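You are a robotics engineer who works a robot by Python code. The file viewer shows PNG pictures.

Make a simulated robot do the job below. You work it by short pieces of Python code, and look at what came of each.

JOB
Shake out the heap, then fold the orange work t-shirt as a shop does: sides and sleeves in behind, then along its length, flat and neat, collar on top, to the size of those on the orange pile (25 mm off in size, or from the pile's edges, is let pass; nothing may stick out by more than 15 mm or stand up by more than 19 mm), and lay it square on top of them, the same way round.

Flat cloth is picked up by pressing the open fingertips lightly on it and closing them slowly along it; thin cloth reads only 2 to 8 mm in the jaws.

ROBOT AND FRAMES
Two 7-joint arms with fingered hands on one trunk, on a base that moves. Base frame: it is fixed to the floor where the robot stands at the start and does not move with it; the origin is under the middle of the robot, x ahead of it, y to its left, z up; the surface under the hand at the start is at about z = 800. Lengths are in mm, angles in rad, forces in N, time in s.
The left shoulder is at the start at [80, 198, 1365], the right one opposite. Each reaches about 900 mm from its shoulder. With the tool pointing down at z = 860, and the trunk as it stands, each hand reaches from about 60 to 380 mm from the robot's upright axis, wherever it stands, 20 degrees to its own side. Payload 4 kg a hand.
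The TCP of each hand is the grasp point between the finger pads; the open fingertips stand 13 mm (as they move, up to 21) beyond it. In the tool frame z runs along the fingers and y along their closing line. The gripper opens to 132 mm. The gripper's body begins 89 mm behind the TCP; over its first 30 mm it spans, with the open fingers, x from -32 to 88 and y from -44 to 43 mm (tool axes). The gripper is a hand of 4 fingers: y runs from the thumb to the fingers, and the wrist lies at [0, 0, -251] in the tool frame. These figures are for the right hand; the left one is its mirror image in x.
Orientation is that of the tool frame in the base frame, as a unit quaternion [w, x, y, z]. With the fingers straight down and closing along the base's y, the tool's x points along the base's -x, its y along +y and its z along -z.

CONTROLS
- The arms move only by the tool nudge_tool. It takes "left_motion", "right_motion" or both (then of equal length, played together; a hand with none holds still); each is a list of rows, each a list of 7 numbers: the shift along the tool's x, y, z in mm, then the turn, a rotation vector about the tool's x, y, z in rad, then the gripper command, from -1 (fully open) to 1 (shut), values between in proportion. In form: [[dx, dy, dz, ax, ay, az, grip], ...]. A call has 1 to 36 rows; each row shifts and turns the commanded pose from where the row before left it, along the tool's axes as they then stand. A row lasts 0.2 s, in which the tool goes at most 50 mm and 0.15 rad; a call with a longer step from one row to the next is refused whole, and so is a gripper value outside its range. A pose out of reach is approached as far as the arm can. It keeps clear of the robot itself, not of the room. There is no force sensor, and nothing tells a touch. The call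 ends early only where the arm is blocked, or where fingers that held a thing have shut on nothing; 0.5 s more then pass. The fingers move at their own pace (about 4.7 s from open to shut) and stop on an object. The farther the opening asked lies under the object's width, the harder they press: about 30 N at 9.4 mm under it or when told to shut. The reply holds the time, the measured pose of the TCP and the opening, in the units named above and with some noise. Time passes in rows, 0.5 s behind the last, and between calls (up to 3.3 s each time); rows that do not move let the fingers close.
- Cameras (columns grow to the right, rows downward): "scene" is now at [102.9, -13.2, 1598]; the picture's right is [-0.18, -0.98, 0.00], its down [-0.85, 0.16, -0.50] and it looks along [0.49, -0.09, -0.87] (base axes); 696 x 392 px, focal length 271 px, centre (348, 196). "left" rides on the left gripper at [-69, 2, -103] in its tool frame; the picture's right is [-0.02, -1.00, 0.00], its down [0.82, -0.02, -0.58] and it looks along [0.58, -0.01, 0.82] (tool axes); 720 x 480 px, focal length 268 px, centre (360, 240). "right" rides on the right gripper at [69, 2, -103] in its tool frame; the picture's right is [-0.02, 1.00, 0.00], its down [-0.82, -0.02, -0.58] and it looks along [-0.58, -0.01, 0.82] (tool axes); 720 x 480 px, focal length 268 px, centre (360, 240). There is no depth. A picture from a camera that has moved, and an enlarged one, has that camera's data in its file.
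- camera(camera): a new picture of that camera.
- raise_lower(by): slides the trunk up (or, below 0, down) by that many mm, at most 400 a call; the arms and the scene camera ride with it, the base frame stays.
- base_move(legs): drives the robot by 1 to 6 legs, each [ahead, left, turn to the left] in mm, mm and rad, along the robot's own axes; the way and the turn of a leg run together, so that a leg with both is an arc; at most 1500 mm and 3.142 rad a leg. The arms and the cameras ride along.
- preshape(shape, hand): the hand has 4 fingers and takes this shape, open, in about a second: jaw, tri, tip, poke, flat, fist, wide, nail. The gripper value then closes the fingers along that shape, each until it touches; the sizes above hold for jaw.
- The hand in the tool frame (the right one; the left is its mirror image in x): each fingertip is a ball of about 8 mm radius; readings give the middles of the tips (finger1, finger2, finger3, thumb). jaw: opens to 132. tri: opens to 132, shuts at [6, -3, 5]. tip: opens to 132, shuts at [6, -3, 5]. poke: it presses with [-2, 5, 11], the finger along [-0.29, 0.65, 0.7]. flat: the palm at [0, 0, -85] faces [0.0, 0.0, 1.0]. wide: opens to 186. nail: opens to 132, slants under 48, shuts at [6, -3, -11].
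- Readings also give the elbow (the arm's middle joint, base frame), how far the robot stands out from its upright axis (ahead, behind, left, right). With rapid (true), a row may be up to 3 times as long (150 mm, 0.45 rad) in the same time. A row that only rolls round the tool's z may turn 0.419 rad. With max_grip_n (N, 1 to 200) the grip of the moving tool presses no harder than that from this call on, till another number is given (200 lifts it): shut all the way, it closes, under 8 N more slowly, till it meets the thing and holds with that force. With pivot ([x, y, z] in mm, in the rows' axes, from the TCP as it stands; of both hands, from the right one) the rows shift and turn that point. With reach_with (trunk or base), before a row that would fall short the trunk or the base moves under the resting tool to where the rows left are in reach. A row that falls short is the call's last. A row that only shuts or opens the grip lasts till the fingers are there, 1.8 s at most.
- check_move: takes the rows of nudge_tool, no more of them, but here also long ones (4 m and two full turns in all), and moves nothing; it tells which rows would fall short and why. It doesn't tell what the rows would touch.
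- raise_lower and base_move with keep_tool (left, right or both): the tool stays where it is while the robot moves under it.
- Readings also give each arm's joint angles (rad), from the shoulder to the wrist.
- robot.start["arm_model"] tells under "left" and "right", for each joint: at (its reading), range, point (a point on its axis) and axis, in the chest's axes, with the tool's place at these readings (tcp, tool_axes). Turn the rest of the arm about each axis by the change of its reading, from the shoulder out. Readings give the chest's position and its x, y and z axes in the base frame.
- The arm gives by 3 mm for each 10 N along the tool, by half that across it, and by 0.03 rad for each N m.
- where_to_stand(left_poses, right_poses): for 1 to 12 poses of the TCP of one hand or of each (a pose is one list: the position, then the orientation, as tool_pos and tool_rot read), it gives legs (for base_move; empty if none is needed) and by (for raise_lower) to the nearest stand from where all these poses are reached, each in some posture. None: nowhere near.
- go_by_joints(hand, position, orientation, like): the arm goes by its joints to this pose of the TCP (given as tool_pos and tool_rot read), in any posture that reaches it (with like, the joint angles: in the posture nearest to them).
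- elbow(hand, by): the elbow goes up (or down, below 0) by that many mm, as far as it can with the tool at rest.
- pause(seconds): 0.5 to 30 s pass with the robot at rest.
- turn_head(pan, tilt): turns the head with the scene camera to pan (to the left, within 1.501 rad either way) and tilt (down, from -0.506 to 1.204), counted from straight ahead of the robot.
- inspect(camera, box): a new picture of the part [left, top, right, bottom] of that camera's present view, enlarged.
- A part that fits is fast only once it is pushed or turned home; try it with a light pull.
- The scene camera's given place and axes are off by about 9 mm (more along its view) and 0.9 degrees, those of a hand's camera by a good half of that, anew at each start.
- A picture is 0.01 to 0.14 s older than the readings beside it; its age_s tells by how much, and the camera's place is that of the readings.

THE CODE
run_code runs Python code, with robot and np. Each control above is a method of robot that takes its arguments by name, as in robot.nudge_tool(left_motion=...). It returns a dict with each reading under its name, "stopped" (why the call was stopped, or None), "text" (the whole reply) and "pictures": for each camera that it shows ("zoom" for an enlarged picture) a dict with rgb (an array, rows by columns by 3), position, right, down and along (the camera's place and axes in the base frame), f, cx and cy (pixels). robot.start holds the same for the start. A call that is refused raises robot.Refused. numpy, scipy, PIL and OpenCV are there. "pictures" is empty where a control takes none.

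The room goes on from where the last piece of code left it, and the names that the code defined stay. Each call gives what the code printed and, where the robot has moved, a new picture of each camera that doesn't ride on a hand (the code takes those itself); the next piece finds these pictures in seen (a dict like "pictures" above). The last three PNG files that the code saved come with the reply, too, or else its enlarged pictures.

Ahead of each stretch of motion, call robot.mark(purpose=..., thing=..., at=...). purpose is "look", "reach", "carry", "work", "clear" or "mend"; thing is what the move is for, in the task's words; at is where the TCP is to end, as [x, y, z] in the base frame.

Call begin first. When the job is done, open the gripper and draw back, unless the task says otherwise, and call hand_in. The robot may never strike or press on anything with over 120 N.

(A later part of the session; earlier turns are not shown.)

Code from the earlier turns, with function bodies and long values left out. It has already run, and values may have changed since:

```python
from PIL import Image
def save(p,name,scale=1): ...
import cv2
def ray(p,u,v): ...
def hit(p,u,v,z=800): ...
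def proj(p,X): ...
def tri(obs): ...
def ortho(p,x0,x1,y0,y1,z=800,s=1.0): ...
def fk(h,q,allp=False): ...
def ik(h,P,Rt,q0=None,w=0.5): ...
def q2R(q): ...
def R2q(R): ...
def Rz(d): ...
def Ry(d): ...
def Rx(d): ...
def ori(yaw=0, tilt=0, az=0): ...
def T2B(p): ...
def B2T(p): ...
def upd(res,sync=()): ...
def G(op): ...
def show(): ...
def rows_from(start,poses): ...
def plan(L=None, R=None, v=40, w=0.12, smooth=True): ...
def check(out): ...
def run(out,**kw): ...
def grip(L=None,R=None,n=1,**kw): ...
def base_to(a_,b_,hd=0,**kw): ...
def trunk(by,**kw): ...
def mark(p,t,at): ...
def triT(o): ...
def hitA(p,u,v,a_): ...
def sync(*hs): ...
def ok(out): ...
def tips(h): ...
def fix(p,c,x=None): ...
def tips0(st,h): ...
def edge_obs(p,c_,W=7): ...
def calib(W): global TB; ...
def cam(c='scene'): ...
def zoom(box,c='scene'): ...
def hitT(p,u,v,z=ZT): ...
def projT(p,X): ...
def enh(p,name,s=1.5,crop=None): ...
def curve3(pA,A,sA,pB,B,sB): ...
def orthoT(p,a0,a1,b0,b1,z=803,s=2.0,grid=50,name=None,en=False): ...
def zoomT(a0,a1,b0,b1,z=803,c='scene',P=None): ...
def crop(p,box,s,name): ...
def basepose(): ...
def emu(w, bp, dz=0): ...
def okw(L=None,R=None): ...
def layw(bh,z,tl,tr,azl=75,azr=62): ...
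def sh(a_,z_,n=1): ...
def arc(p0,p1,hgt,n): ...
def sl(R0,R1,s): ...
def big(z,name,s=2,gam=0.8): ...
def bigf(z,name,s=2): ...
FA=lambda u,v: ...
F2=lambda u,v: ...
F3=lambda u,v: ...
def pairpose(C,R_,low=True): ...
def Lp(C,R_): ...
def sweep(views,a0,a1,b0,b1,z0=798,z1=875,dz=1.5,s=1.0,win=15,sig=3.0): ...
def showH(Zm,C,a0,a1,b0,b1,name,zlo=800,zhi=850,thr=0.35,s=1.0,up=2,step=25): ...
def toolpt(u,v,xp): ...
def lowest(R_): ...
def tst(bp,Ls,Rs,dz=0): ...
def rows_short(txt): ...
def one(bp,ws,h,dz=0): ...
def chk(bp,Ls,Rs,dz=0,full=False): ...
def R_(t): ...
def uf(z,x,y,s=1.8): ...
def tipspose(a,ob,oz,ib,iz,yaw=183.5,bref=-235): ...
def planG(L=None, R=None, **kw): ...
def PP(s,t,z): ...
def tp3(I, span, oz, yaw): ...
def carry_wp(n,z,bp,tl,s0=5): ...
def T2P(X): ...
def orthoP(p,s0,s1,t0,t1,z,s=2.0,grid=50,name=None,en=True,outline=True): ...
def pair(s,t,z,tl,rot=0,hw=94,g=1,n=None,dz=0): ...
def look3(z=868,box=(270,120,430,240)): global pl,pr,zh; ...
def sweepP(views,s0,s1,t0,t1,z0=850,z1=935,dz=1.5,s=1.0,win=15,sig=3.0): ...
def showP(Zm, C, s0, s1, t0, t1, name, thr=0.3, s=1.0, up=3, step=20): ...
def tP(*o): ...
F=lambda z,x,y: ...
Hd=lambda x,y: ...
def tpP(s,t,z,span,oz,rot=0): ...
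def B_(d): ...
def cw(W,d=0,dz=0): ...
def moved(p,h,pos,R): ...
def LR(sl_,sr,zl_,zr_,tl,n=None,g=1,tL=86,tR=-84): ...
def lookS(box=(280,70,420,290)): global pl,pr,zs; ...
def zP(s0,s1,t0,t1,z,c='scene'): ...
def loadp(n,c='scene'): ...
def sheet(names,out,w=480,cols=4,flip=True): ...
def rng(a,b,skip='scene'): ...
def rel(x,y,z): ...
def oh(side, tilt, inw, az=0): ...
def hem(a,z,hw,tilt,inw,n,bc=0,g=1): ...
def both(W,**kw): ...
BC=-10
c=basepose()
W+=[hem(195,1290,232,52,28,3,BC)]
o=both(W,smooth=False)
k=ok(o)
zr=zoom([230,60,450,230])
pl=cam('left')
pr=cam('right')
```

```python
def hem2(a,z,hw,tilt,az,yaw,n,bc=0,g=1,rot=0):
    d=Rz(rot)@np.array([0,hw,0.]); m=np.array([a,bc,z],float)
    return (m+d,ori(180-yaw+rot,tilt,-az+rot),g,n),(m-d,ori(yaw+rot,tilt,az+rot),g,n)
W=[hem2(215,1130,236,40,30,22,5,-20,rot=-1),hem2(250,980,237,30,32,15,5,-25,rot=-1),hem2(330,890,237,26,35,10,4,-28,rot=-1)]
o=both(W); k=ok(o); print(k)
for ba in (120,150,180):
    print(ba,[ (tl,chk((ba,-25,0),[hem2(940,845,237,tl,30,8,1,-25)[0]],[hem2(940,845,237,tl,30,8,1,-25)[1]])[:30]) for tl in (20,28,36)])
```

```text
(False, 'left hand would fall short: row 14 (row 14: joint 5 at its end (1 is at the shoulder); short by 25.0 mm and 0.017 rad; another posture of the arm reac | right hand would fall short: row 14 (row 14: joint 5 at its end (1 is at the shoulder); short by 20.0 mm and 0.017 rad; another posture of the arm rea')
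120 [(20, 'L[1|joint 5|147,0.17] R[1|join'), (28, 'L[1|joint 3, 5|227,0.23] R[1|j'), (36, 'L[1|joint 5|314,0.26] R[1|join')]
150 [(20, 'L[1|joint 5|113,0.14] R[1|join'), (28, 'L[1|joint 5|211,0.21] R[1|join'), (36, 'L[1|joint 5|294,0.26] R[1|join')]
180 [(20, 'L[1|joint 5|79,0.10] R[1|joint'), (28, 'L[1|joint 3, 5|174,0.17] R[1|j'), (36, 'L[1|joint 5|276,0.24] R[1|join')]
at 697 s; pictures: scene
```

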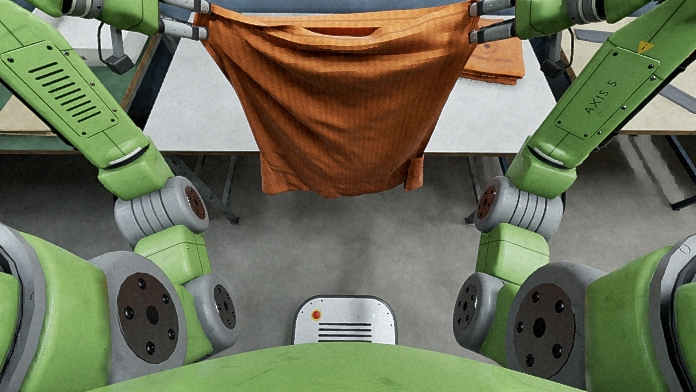

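```python
for az in (0,10,20):
    W=[hem2(215,1130,236,40,25,20,5,-20,rot=-1),hem2(250,980,237,30,20,12,5,-25,rot=-1),hem2(330,890,237,24,az,6,4,-28,rot=-1)]
    o=both(W); k=ok(o); print(az,k)
    for ba in (150,200,245):
        print('  ',ba,[ (tl,chk((ba,-25,0),[hem2(ba+600,950,237,25,az,6,1,-25)[0],hem2(940,845,237,tl,az,6,1,-25)[0]],[hem2(ba+600,950,237,25,az,6,1,-25)[1],hem2(940,845,237,tl,az,6,1,-25)[1]])[:24]) for tl in (12,20,28,36)])
```

```text
0 (True, '')
   150 [(12, 'L[2|the arm is stretched'), (20, 'L[2|joint 5|25,0.02] R[2'), (28, 'L[2|joint 5|18,0.00] R[2'), (36, 'L[2|joint 5|32,0.04] R[2')]
   200 [(12, 'L[2|the arm is stretched'), (20, 'ok'), (28, 'ok'), (36, 'L[2|joint 5|7,0.00] ')]
   245 [(12, 'ok'), (20, 'ok'), (28, 'ok'), (36, 'ok')]
10 (True, '')
   150 [(12, 'L[2|joint 5|47,0.05] R[2'), (20, 'L[2|joint 5|38,0.02] R[2'), (28, 'L[2|joint 5|55,0.02] R[2'), (36, 'L[2|joint 3, 5|78,0.07] ')]
   200 [(12, 'L[2|joint 5|8,0.02] R[2|'), (20, 'ok'), (28, 'L[2|joint 5|21,0.00] R[2'), (36, 'L[2|joint 5|59,0.07] R[2')]
   245 [(12, 'ok'), (20, 'ok'), (28, 'ok'), (36, 'L[2|joint 5|41,0.05] R[2')]
20 (True, '')
   150 [(12, 'L[2|joint 5|52,0.07] R[2'), (20, 'L[2|joint 5|61,0.02] R[2'), (28, 'L[2|joint 5|93,0.02] R[2'), (36, 'L[2|joint 5|120,0.10] R[')]
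   200 [(12, 'L[2|joint 5|11,0.02] R[2'), (20, 'L[2|joint 5|18,0.00] R[2'), (28, 'L[2|joint 5|59,0.02] R[2'), (36, 'L[2|joint 5|89,0.10] R[2')]
   245 [(12, 'ok'), (20, 'ok'), (28, 'L[2|joint 3, 5|26,0.02] '), (36, 'L[2|joint 5|68,0.10] R[2')]
at 697 s; pictures: scene
```

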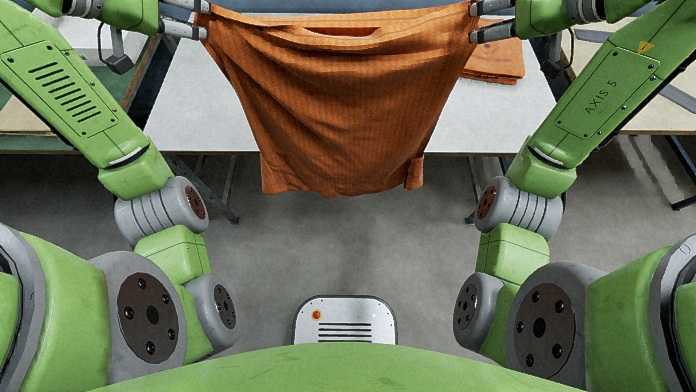

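```python
W=[hem2(215,1130,236,40,25,20,5,-20,rot=-1),hem2(250,980,236,30,20,12,5,-25,rot=-1),hem2(330,875,235,22,8,6,4,-30,rot=-1)]
o=both(W); k=ok(o); print(k)
if k[0]:
    mark('carry','orange work t-shirt: draw it onto the table, face down',[900,-25,875])
    if run(o):
        r=base_to(200,-25,0); print(r['stopped'])
    show()
    zs=zoomT(250,1000,-420,380,810); big(zs,'z.png',2)
    orthoT(zs,250,1000,-420,380,805,1.4,name='o.png',en=True)
```

```text
(True, '')
None
t 704.4 stopped None base T [204.23 -26.85] hdg 0.6 chest z 1330.0
left T [892.44 212.4  872.5 ] cmd [892.44 212.4  872.5 ] z [ 0.37 -0.05 -0.93] y [-0.11 -0.99  0.01] open 0.0 q [0.098, 0.398, 0.358, 1.035, 2.717, 1.7, 0.846] elb [ 490.27  194.43 1078.  ]
right T [ 894.21 -255.34  872.6 ] cmd [ 894.21 -255.34  872.6 ] z [ 0.37  0.06 -0.93] y [-0.11  0.99  0.02] open 0.0 q [0.099, 0.426, 0.279, 1.103, 2.71, 1.719, 0.846] elb [ 491.86 -241.68 1072.  ]
at 705 s; pictures: scene, z.png, o.png
```

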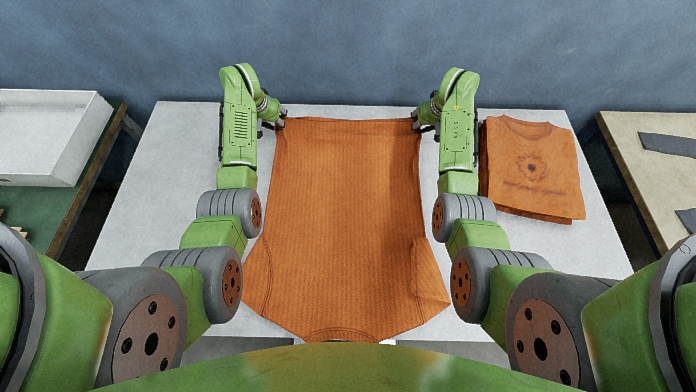

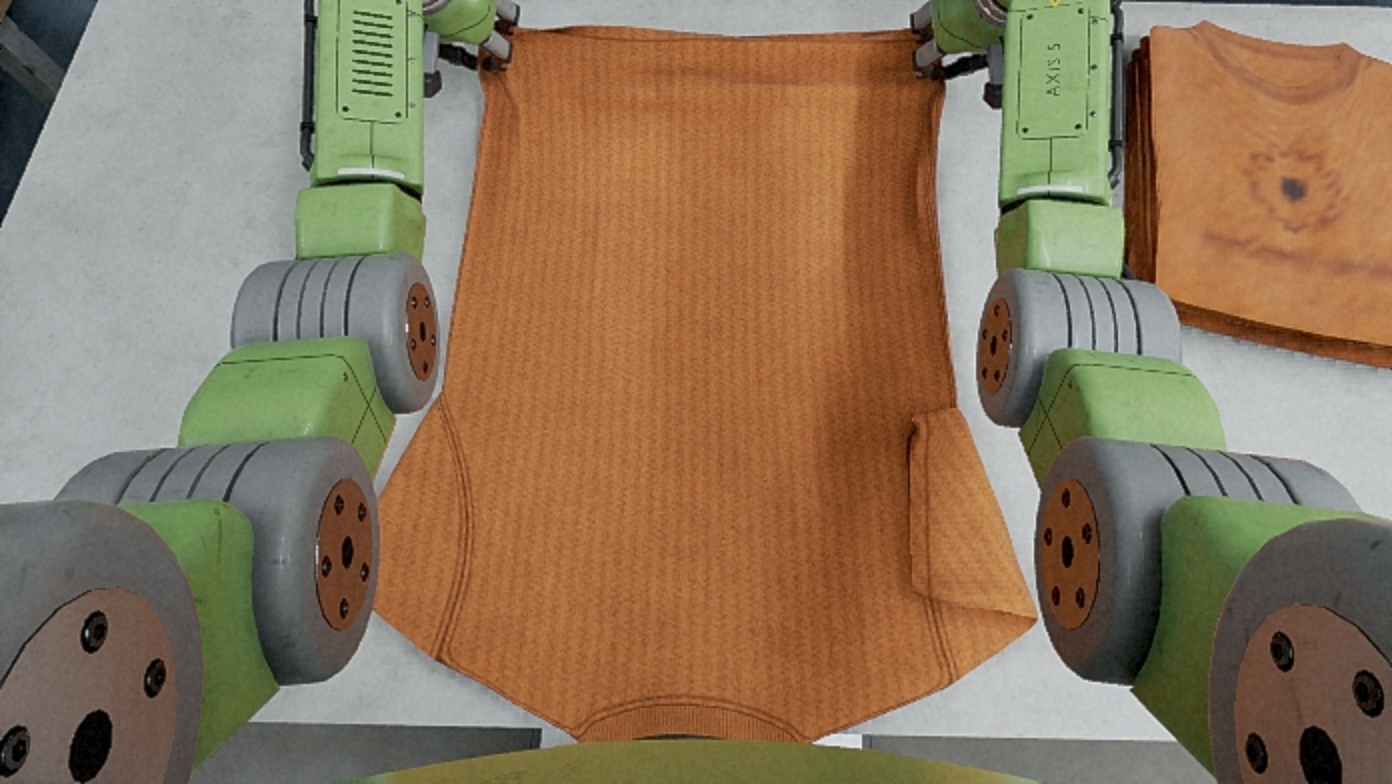

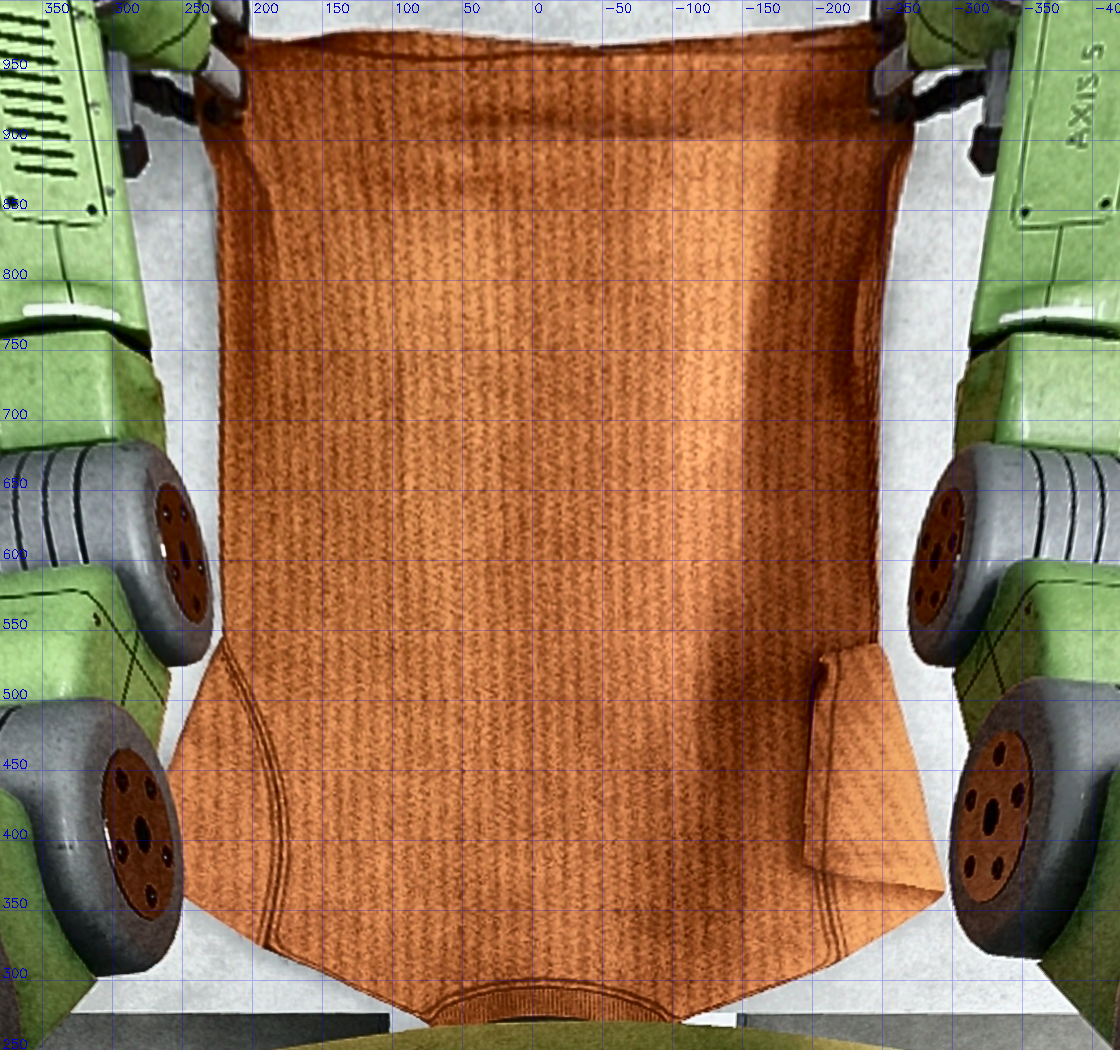

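```python
zS0=zs
zr=zoomT(290,570,-330,-130,810); big(zr,'z.png',1.8)
Rs=[(np.array([908,-245,840.]),ori(6,20,8)),(np.array([908,-165,880.]),ori(6,20,8)),(np.array([908,-65,828.]),ori(6,20,0))]
Ls=[(np.array([405,-200,880.]),ori(180)),(np.array([405,-200,818.]),ori(180)),(np.array([430,-150,1005.]),ori(180,10,-90)),(np.array([430,68,828.]),ori(180,35,-90))]
for bp in ((200,-420,50),(200,-380,45),(200,-350,40),(170,-400,40),(220,-420,55),(220,-350,50),(150,-350,30)):
    print(bp,chk(bp,Ls,None),'|',chk(bp,None,Rs))
```

```text
(200, -420, 50) L[3|joint 3, 6|20,0.02]  | ok
(200, -380, 45) L[3|joint 3, 6|19,0.02]  | ok
(200, -350, 40) L[3|joint 3, 6|15,0.02]  | ok
(170, -400, 40) L[3|joint 3, 6|19,0.02]  | R[3|the arm is stretched|48,0.02] 
(220, -420, 55) L[3|joint 3, 6|22,0.02]  | ok
(220, -350, 50) L[3|joint 3, 6|17,0.02]  | ok
(150, -350, 30) L[3|joint 3, 6|14,0.02]  | R[3|the arm is stretched|75,0.04]
at 705 s; pictures: scene, z.png
```

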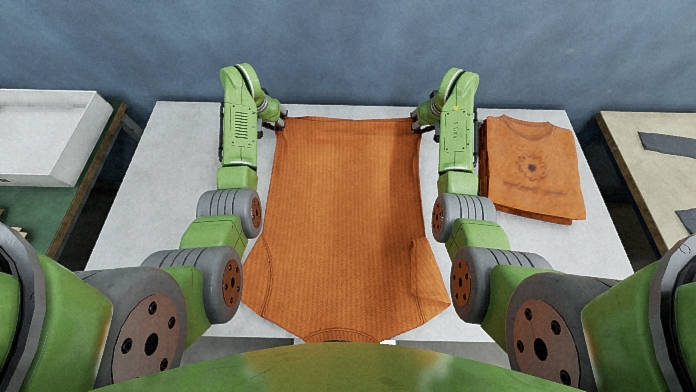

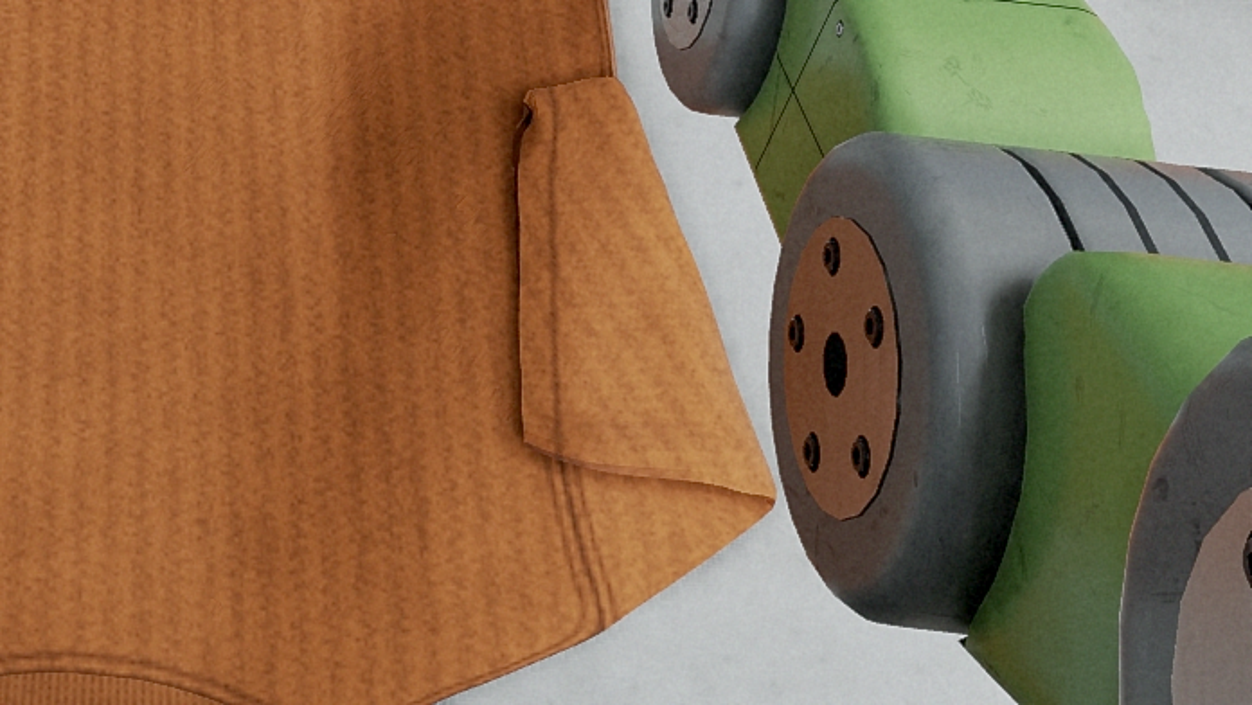

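```python
c=basepose()
def rel(x,y,z,c=None):
    c=basepose() if c is None else c
    return np.r_[(Rz(c[2])@np.array([x,y,0]))[:2]+c[:2],z]
g=G(44)
L=[(np.array([908,216,832.]),ori(176,17,-5),1,3),(np.array([908,219,832.]),None,g,7),(np.array([900,222,885.]),None,g,2),(rel(520,170,950),ori(160,15,0),g,6),(rel(310,70,935),ori(135,5,0),g,7)]
R=[(np.array([909,-252,838.]),ori(6,17,8),1,3),(np.array([909,-250,838.]),None,1,7),(np.array([909,-246,840.]),None,1,2),(np.array([908,-241,845.]),None,1,6),(None,None,1,7)]
o=plan(L=L,R=R); k=ok(o); print(k)
if k[0]:
    mark('reach','orange work t-shirt: right cuff',rel(310,70,935))
    run(o); show()
    zs=zoomT(250,1000,-420,380,810); orthoT(zs,250,1000,-420,380,805,1.4,name='o.png',en=True)
```

```text
(True, '')
t 711.6 stopped None base T [203.73 -26.92] hdg 0.6 chest z 1332.9
left T [513.1   46.43 936.2 ] cmd [513.54  46.16 935.  ] z [ 0.09 -0.   -1.  ] y [-0.71 -0.71 -0.06] open 43.8 q [-0.56, -0.869, 1.155, 1.778, 1.998, 2.632, 0.223] elb [ 245.43  197.48 1074.  ]
right T [ 906.92 -240.81  845.6 ] cmd [ 908. -241.  845.] z [ 0.29  0.04 -0.96] y [-0.11  0.99  0.01] open 0.0 q [0.059, 0.618, 0.134, 0.899, 2.714, 1.623, 0.925] elb [ 525.27 -234.19 1098.  ]
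at 712 s; pictures: scene, o.png
```

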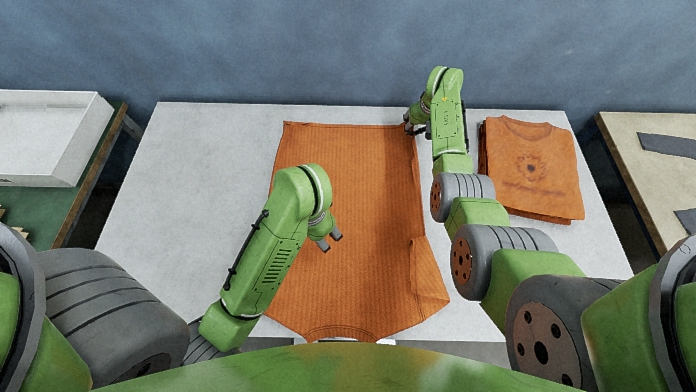

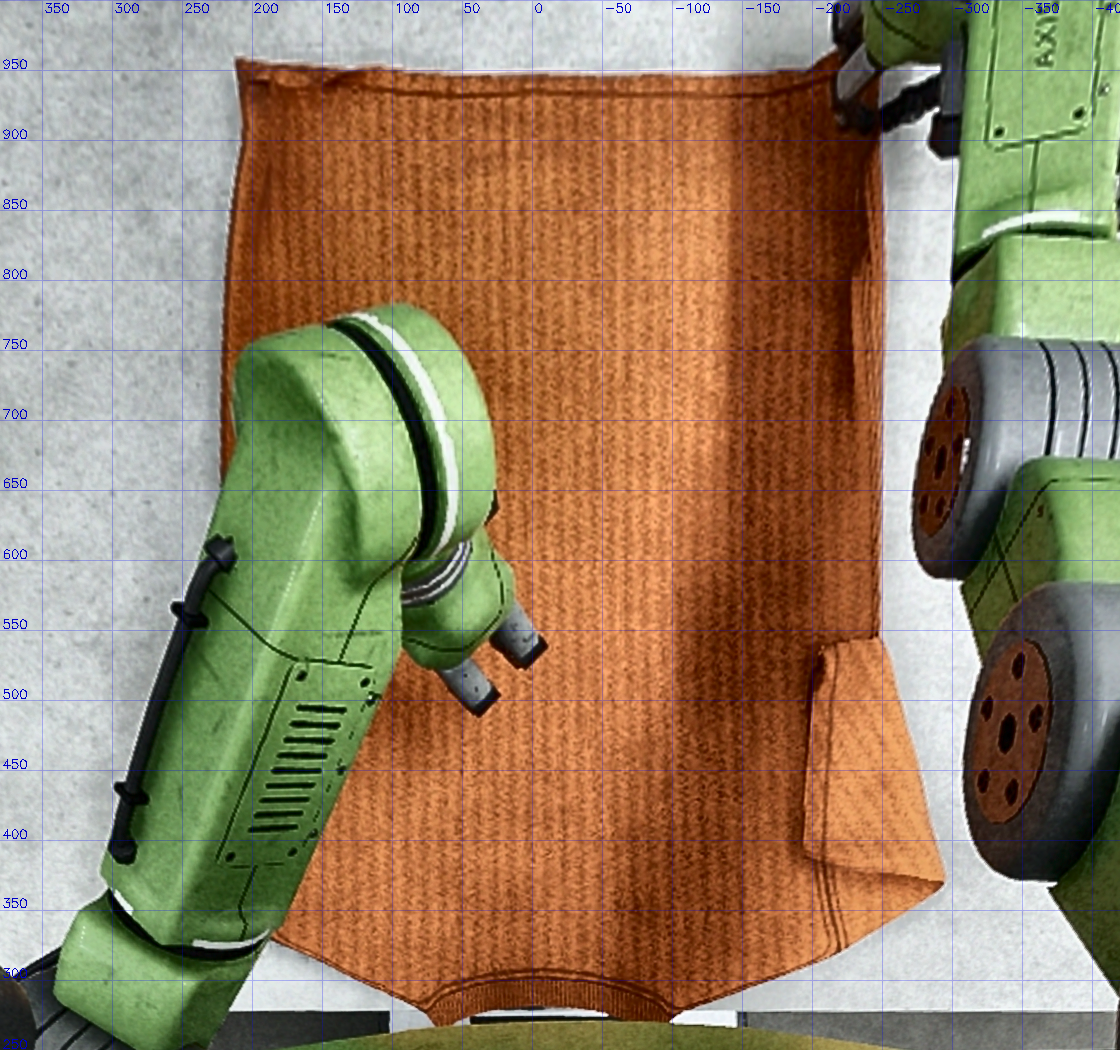

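```python
mark('reach','orange work t-shirt: right cuff',[380,-110,935])
r=base_to(205,-360,43,keep_tool='right'); print(r['stopped']); show()
pl=cam('left'); bigf(pl,'l.png',1.8)
zs=zoomT(250,1000,-420,300,810); orthoT(zs,250,1000,-420,380,805,1.4,name='o.png',en=True)
```

```text
None
t 718.9 stopped None base T [ 204.89 -353.16] hdg 42.3 chest z 1332.9
left T [382.33 -96.68 935.6 ] cmd [382.33 -96.68 935.6 ] z [ 0.07  0.06 -1.  ] y [-0.05 -1.   -0.06] open 43.8 q [-0.562, -0.864, 1.152, 1.778, 2.0, 2.63, 0.227] elb [  82.95 -163.77 1073.1 ]
right T [ 903.84 -239.88  845.7 ] cmd [ 903.84 -239.88  845.7 ] z [ 0.29  0.04 -0.96] y [-0.11  0.99  0.01] open 0.0 q [0.321, 0.3, 0.276, 1.229, 2.478, 1.84, 1.3] elb [ 551.89 -376.4  1051.  ]
at 719 s; pictures: scene, l.png, o.png
```

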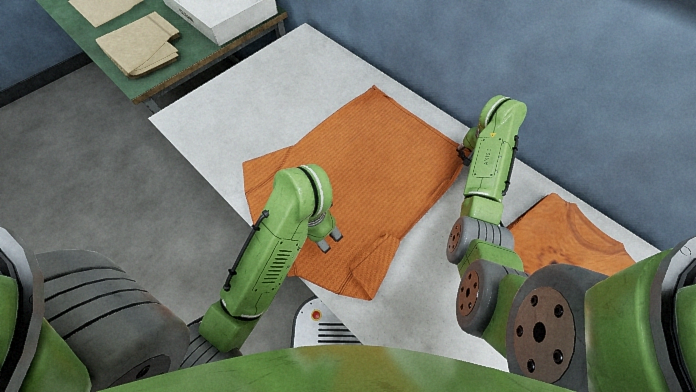

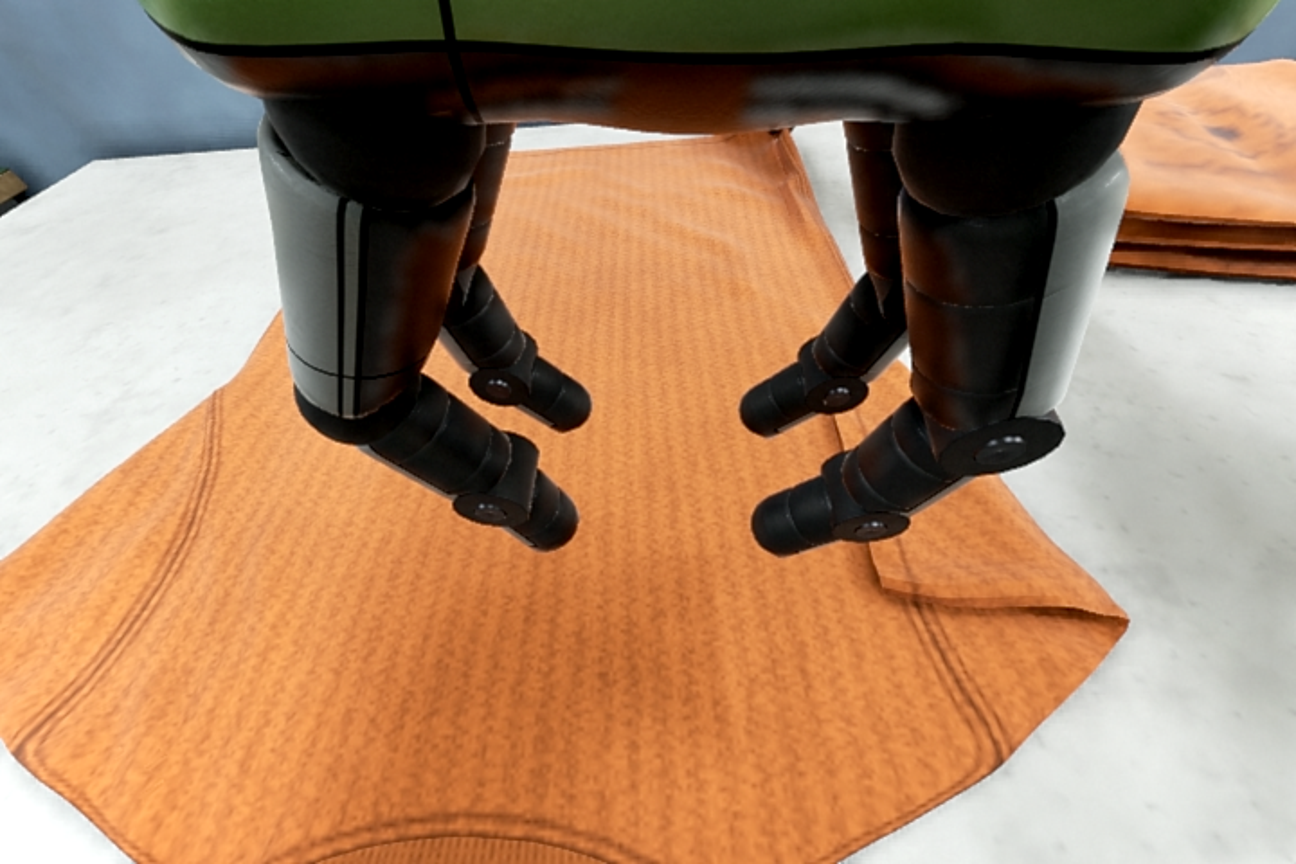

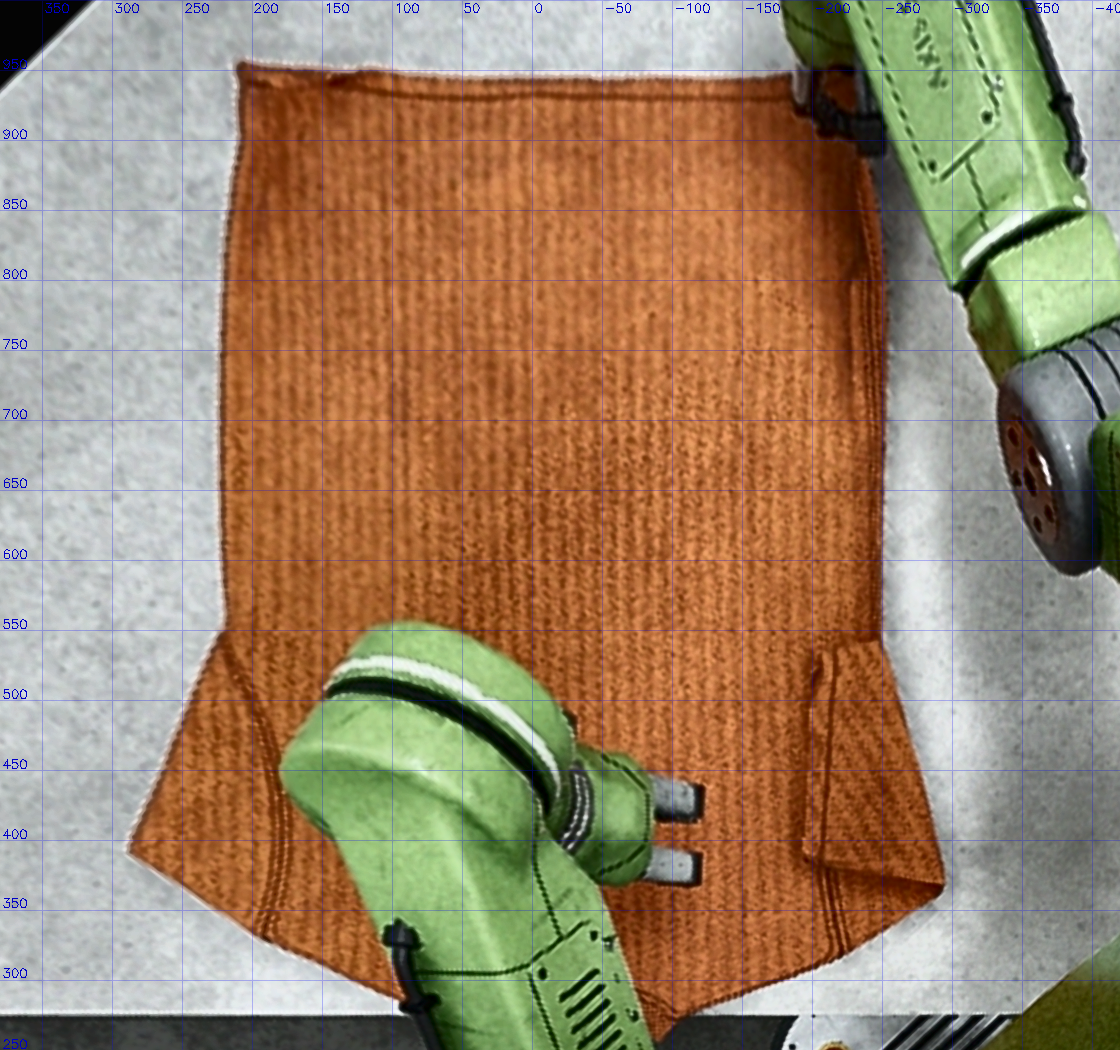

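```python
def sweepT(views,a0,a1,b0,b1,z0=798,z1=860,dz=1.0,s=1.0,win=15,sig=3.0):
    zs_=np.arange(z0,z1,dz); S=[]
    for z in zs_:
        H=[];M=[]
        for p in views:
            im=orthoT(p,a0,a1,b0,b1,z,s,grid=0).astype('float32')
            m=((im[...,0]-im[...,2])>0.28*im[...,0])&(im[...,0]>35); g_=np.log(im[...,1]+im[...,0]*0.5+8)
            mf=m.astype('float32'); lo=cv2.GaussianBlur(g_*mf,(0,0),sig*s)/(cv2.GaussianBlur(mf,(0,0),sig*s)+1e-6)
            H.append(cv2.GaussianBlur((g_-lo)*mf,(0,0),0.8*s)); M.append(mf)
        num=0;den=0; k=(int(win*s)|1,)*2
        for i in range(len(H)):
            for j in range(i+1,len(H)):
                mm=M[i]*M[j]; c_=cv2.blur(H[i]*H[j]*mm,k)/np.sqrt(cv2.blur(H[i]**2*mm,k)*cv2.blur(H[j]**2*mm,k)+1e-10)
                w_=(cv2.blur(mm,k)>0.6).astype('float32'); num=num+np.nan_to_num(c_)*w_; den=den+w_
        S.append(num/np.maximum(den,1))
    S=np.array([cv2.GaussianBlur(x.astype('float32'),(0,0),2*s) for x in S])
    return zs_[S.argmax(0)],S.max(0)
zr=zoomT(320,500,-310,-130,810); zl=zoom([80,90,300,237],'left')
Zm,C=sweepT([zr,zl],330,470,-300,-140,798,835); showH(Zm,C,330,470,-300,-140,'o.png',800,830,0.3,1.0,6,10)
Image.fromarray(np.hstack([orthoT(q,330,470,-300,-140,813,4,grid=25,en=True) for q in (zr,zl)])).save('a.png')
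```

```text
at 719 s; pictures: o.png, a.png
```

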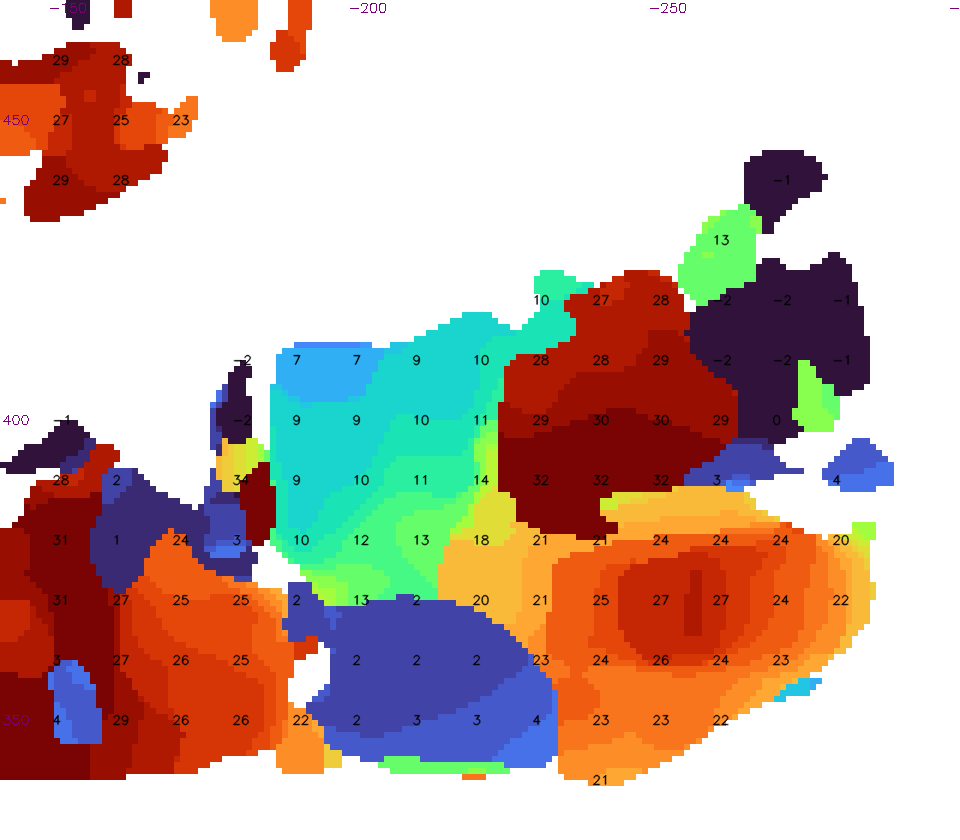

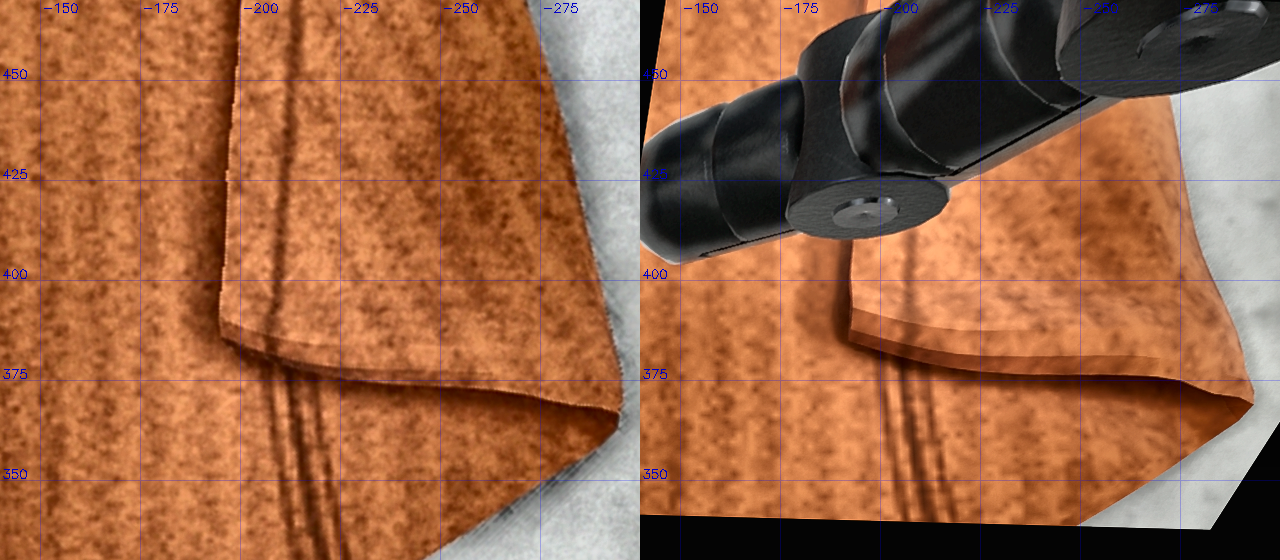

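```python
w=np.array([412,-201,821.]); R0=ori(178); g=G(40)
o=plan(L=[(w+[-4,12,45],R0,g,4),(w+[0,0,10],R0,g,2),(w,R0,g,2)]); k=ok(o); print(k)
mark('reach','orange work t-shirt: right cuff',w)
if k[0]:
    run(o); show()
    zl=zoom([240,130,480,290],'left'); bigf(zl,'l.png',1.8)
```

```text
(True, '')
t 721.3 stopped None base T [ 204.89 -353.16] hdg 42.3 chest z 1332.9
left T [ 411.54 -200.99  820.8 ] cmd [ 412. -201.  821.] z [-0. -0. -1.] y [-0.03 -1.    0.  ] open 38.1 q [-0.904, -0.483, 0.632, 1.7, 2.271, 2.344, 0.827] elb [ 109.98 -153.21 1024.  ]
right T [ 903.99 -239.71  845.5 ] cmd [ 903.84 -239.88  845.7 ] z [ 0.29  0.04 -0.96] y [-0.11  0.99  0.01] open 0.0 q [0.321, 0.3, 0.276, 1.229, 2.478, 1.84, 1.3] elb [ 551.56 -375.46 1051.  ]
at 721 s; pictures: scene, l.png
```

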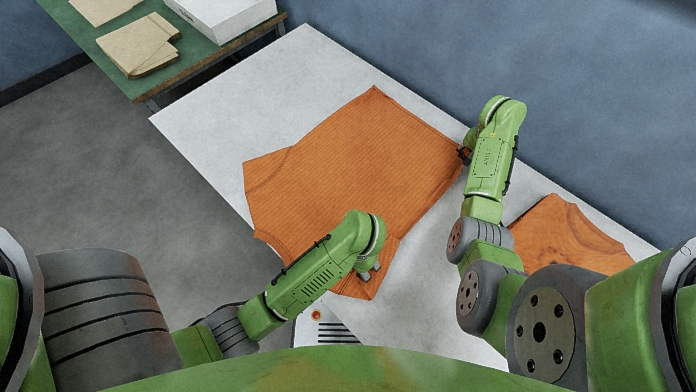

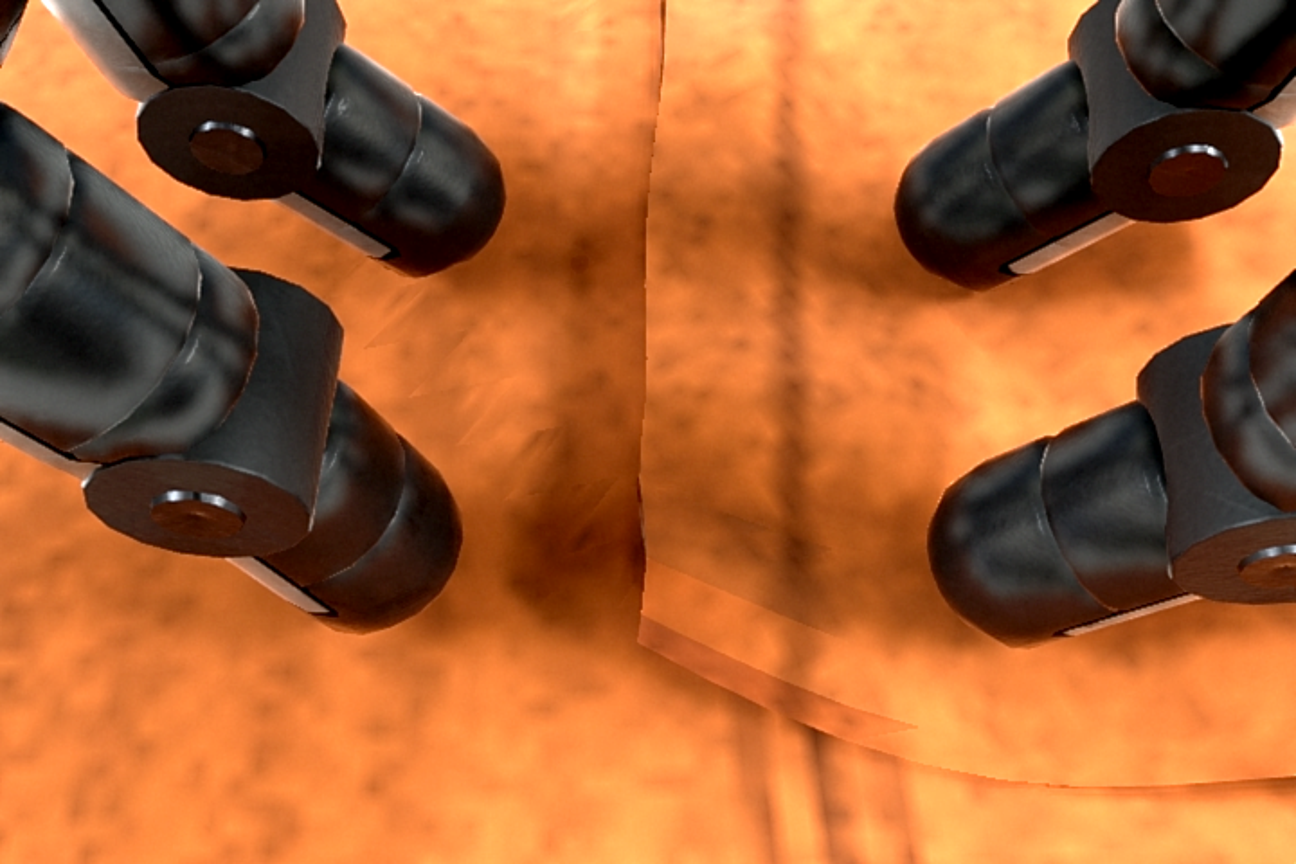

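```python
o=plan(L=[(w+[0,0,-1.7],None,G(40),1),(w+[0,0,-1.7],None,1,9),(w+[2,-6,32],None,1,3)],smooth=False)
run(o); show()
pl=cam('left'); bigf(pl,'l.png',1.8)
```

```text
t 725.9 stopped None base T [ 204.89 -353.16] hdg 42.3 chest z 1332.9
left T [ 413.25 -207.07  852.7 ] cmd [ 414. -207.  853.] z [ 0.  0. -1.] y [-0.03 -1.    0.  ] open 0.0 q [-0.925, -0.517, 0.745, 1.7, 2.161, 2.496, 0.737] elb [ 117.58 -153.73 1032.  ]
right T [ 903.99 -239.71  845.5 ] cmd [ 903.84 -239.88  845.7 ] z [ 0.29  0.04 -0.96] y [-0.11  0.99  0.01] open 0.0 q [0.321, 0.3, 0.276, 1.229, 2.478, 1.84, 1.3] elb [ 551.56 -375.46 1051.  ]
at 726 s; pictures: scene, l.png
```

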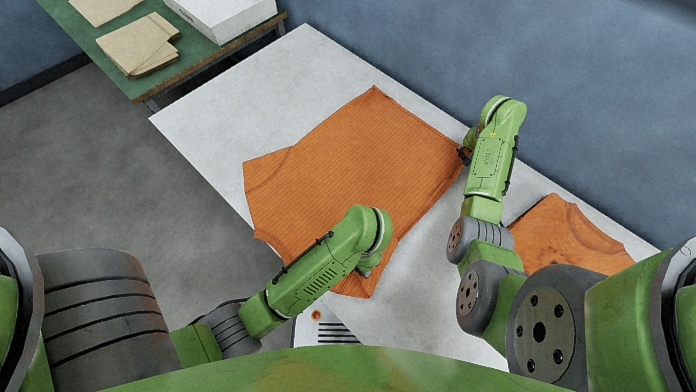

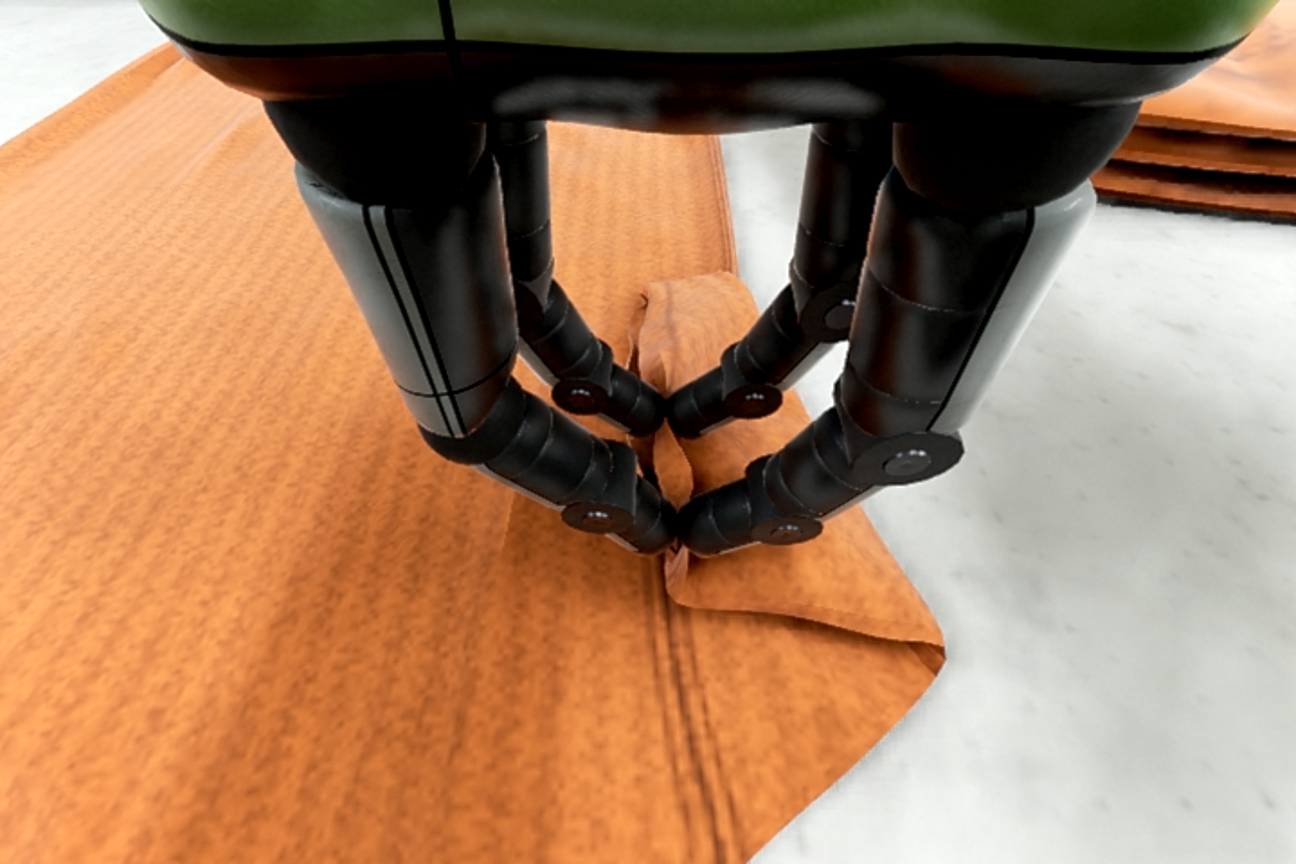

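```python
zl=zoom([290,120,420,280],'left'); bigf(zl,'l.png',1.6)
zr=zoomT(330,560,-310,-130,830); big(zr,'z.png',1.6)
```

```text
at 726 s; pictures: l.png, z.png
```

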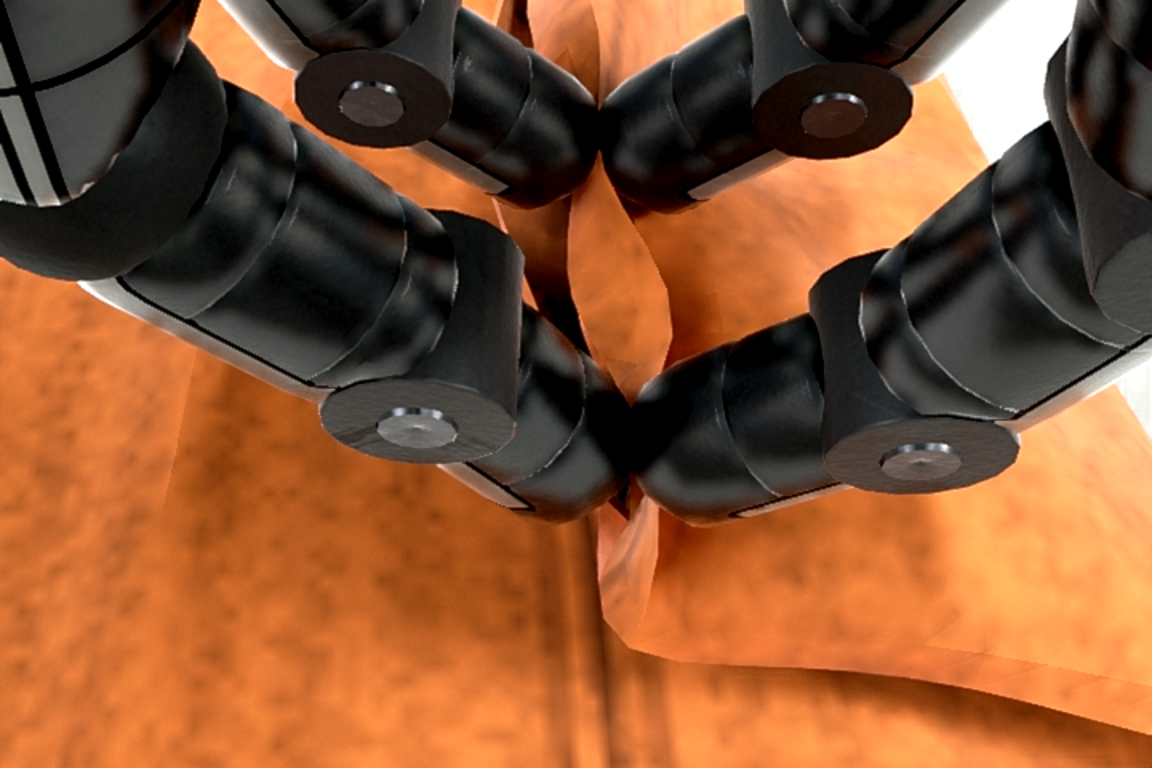

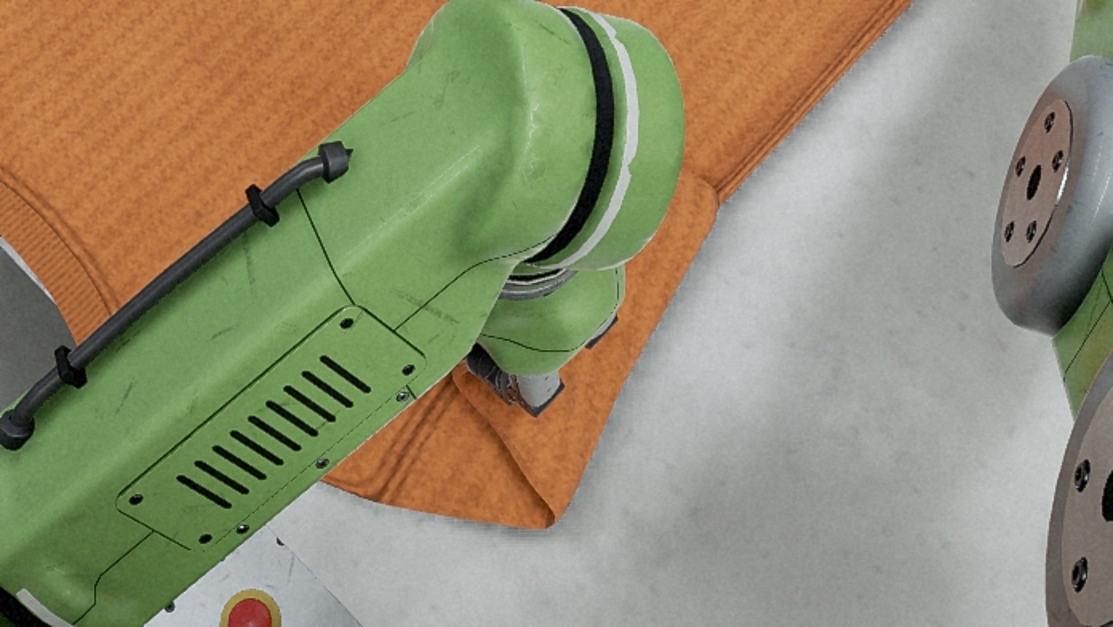

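```python
Rl=ori(183,8,30)
o=plan(L=[(np.array([432,-205,915.]),Rl,1,3),(np.array([445,-160,965.]),ori(186,14,20),1,3)],R=[(np.array([908,-222,860.]),ori(4,17,5),1,3),(np.array([910,-190,876.]),ori(3,17,5),1,3)]); k=ok(o); print(k)
mark('work','orange work t-shirt: fold the right side in',[445,60,830])
if k[0]:
    run(o); show()
    pl=cam('left'); pr=cam('right'); Image.fromarray(np.hstack([pl['rgb'][::-1,::-1],pr['rgb'][::-1,::-1]]).astype('uint8')).save('h.png')
    zs=zoomT(250,1000,-330,230,810); big(zs,'z.png',2); orthoT(zs,250,1000,-420,380,805,1.4,name='o.png',en=True)
```

```text
(True, '')
t 727.9 stopped None base T [ 204.89 -353.16] hdg 42.3 chest z 1332.9
left T [ 444.09 -159.36  964.3 ] cmd [ 445. -160.  965.] z [ 0.23  0.08 -0.97] y [ 0.11 -0.99 -0.06] open 0.0 q [-0.841, -0.649, 1.016, 1.845, 1.937, 2.63, 0.621] elb [ 120.13 -154.95 1055.  ]
right T [ 910.28 -189.71  876.4 ] cmd [ 910. -190.  876.] z [ 0.3   0.02 -0.96] y [-0.05  1.    0.01] open 0.0 q [0.227, 0.408, 0.279, 1.152, 2.405, 1.899, 1.41] elb [ 570.08 -346.7  1072.  ]
at 729 s; pictures: scene, h.png, z.png, o.png
```

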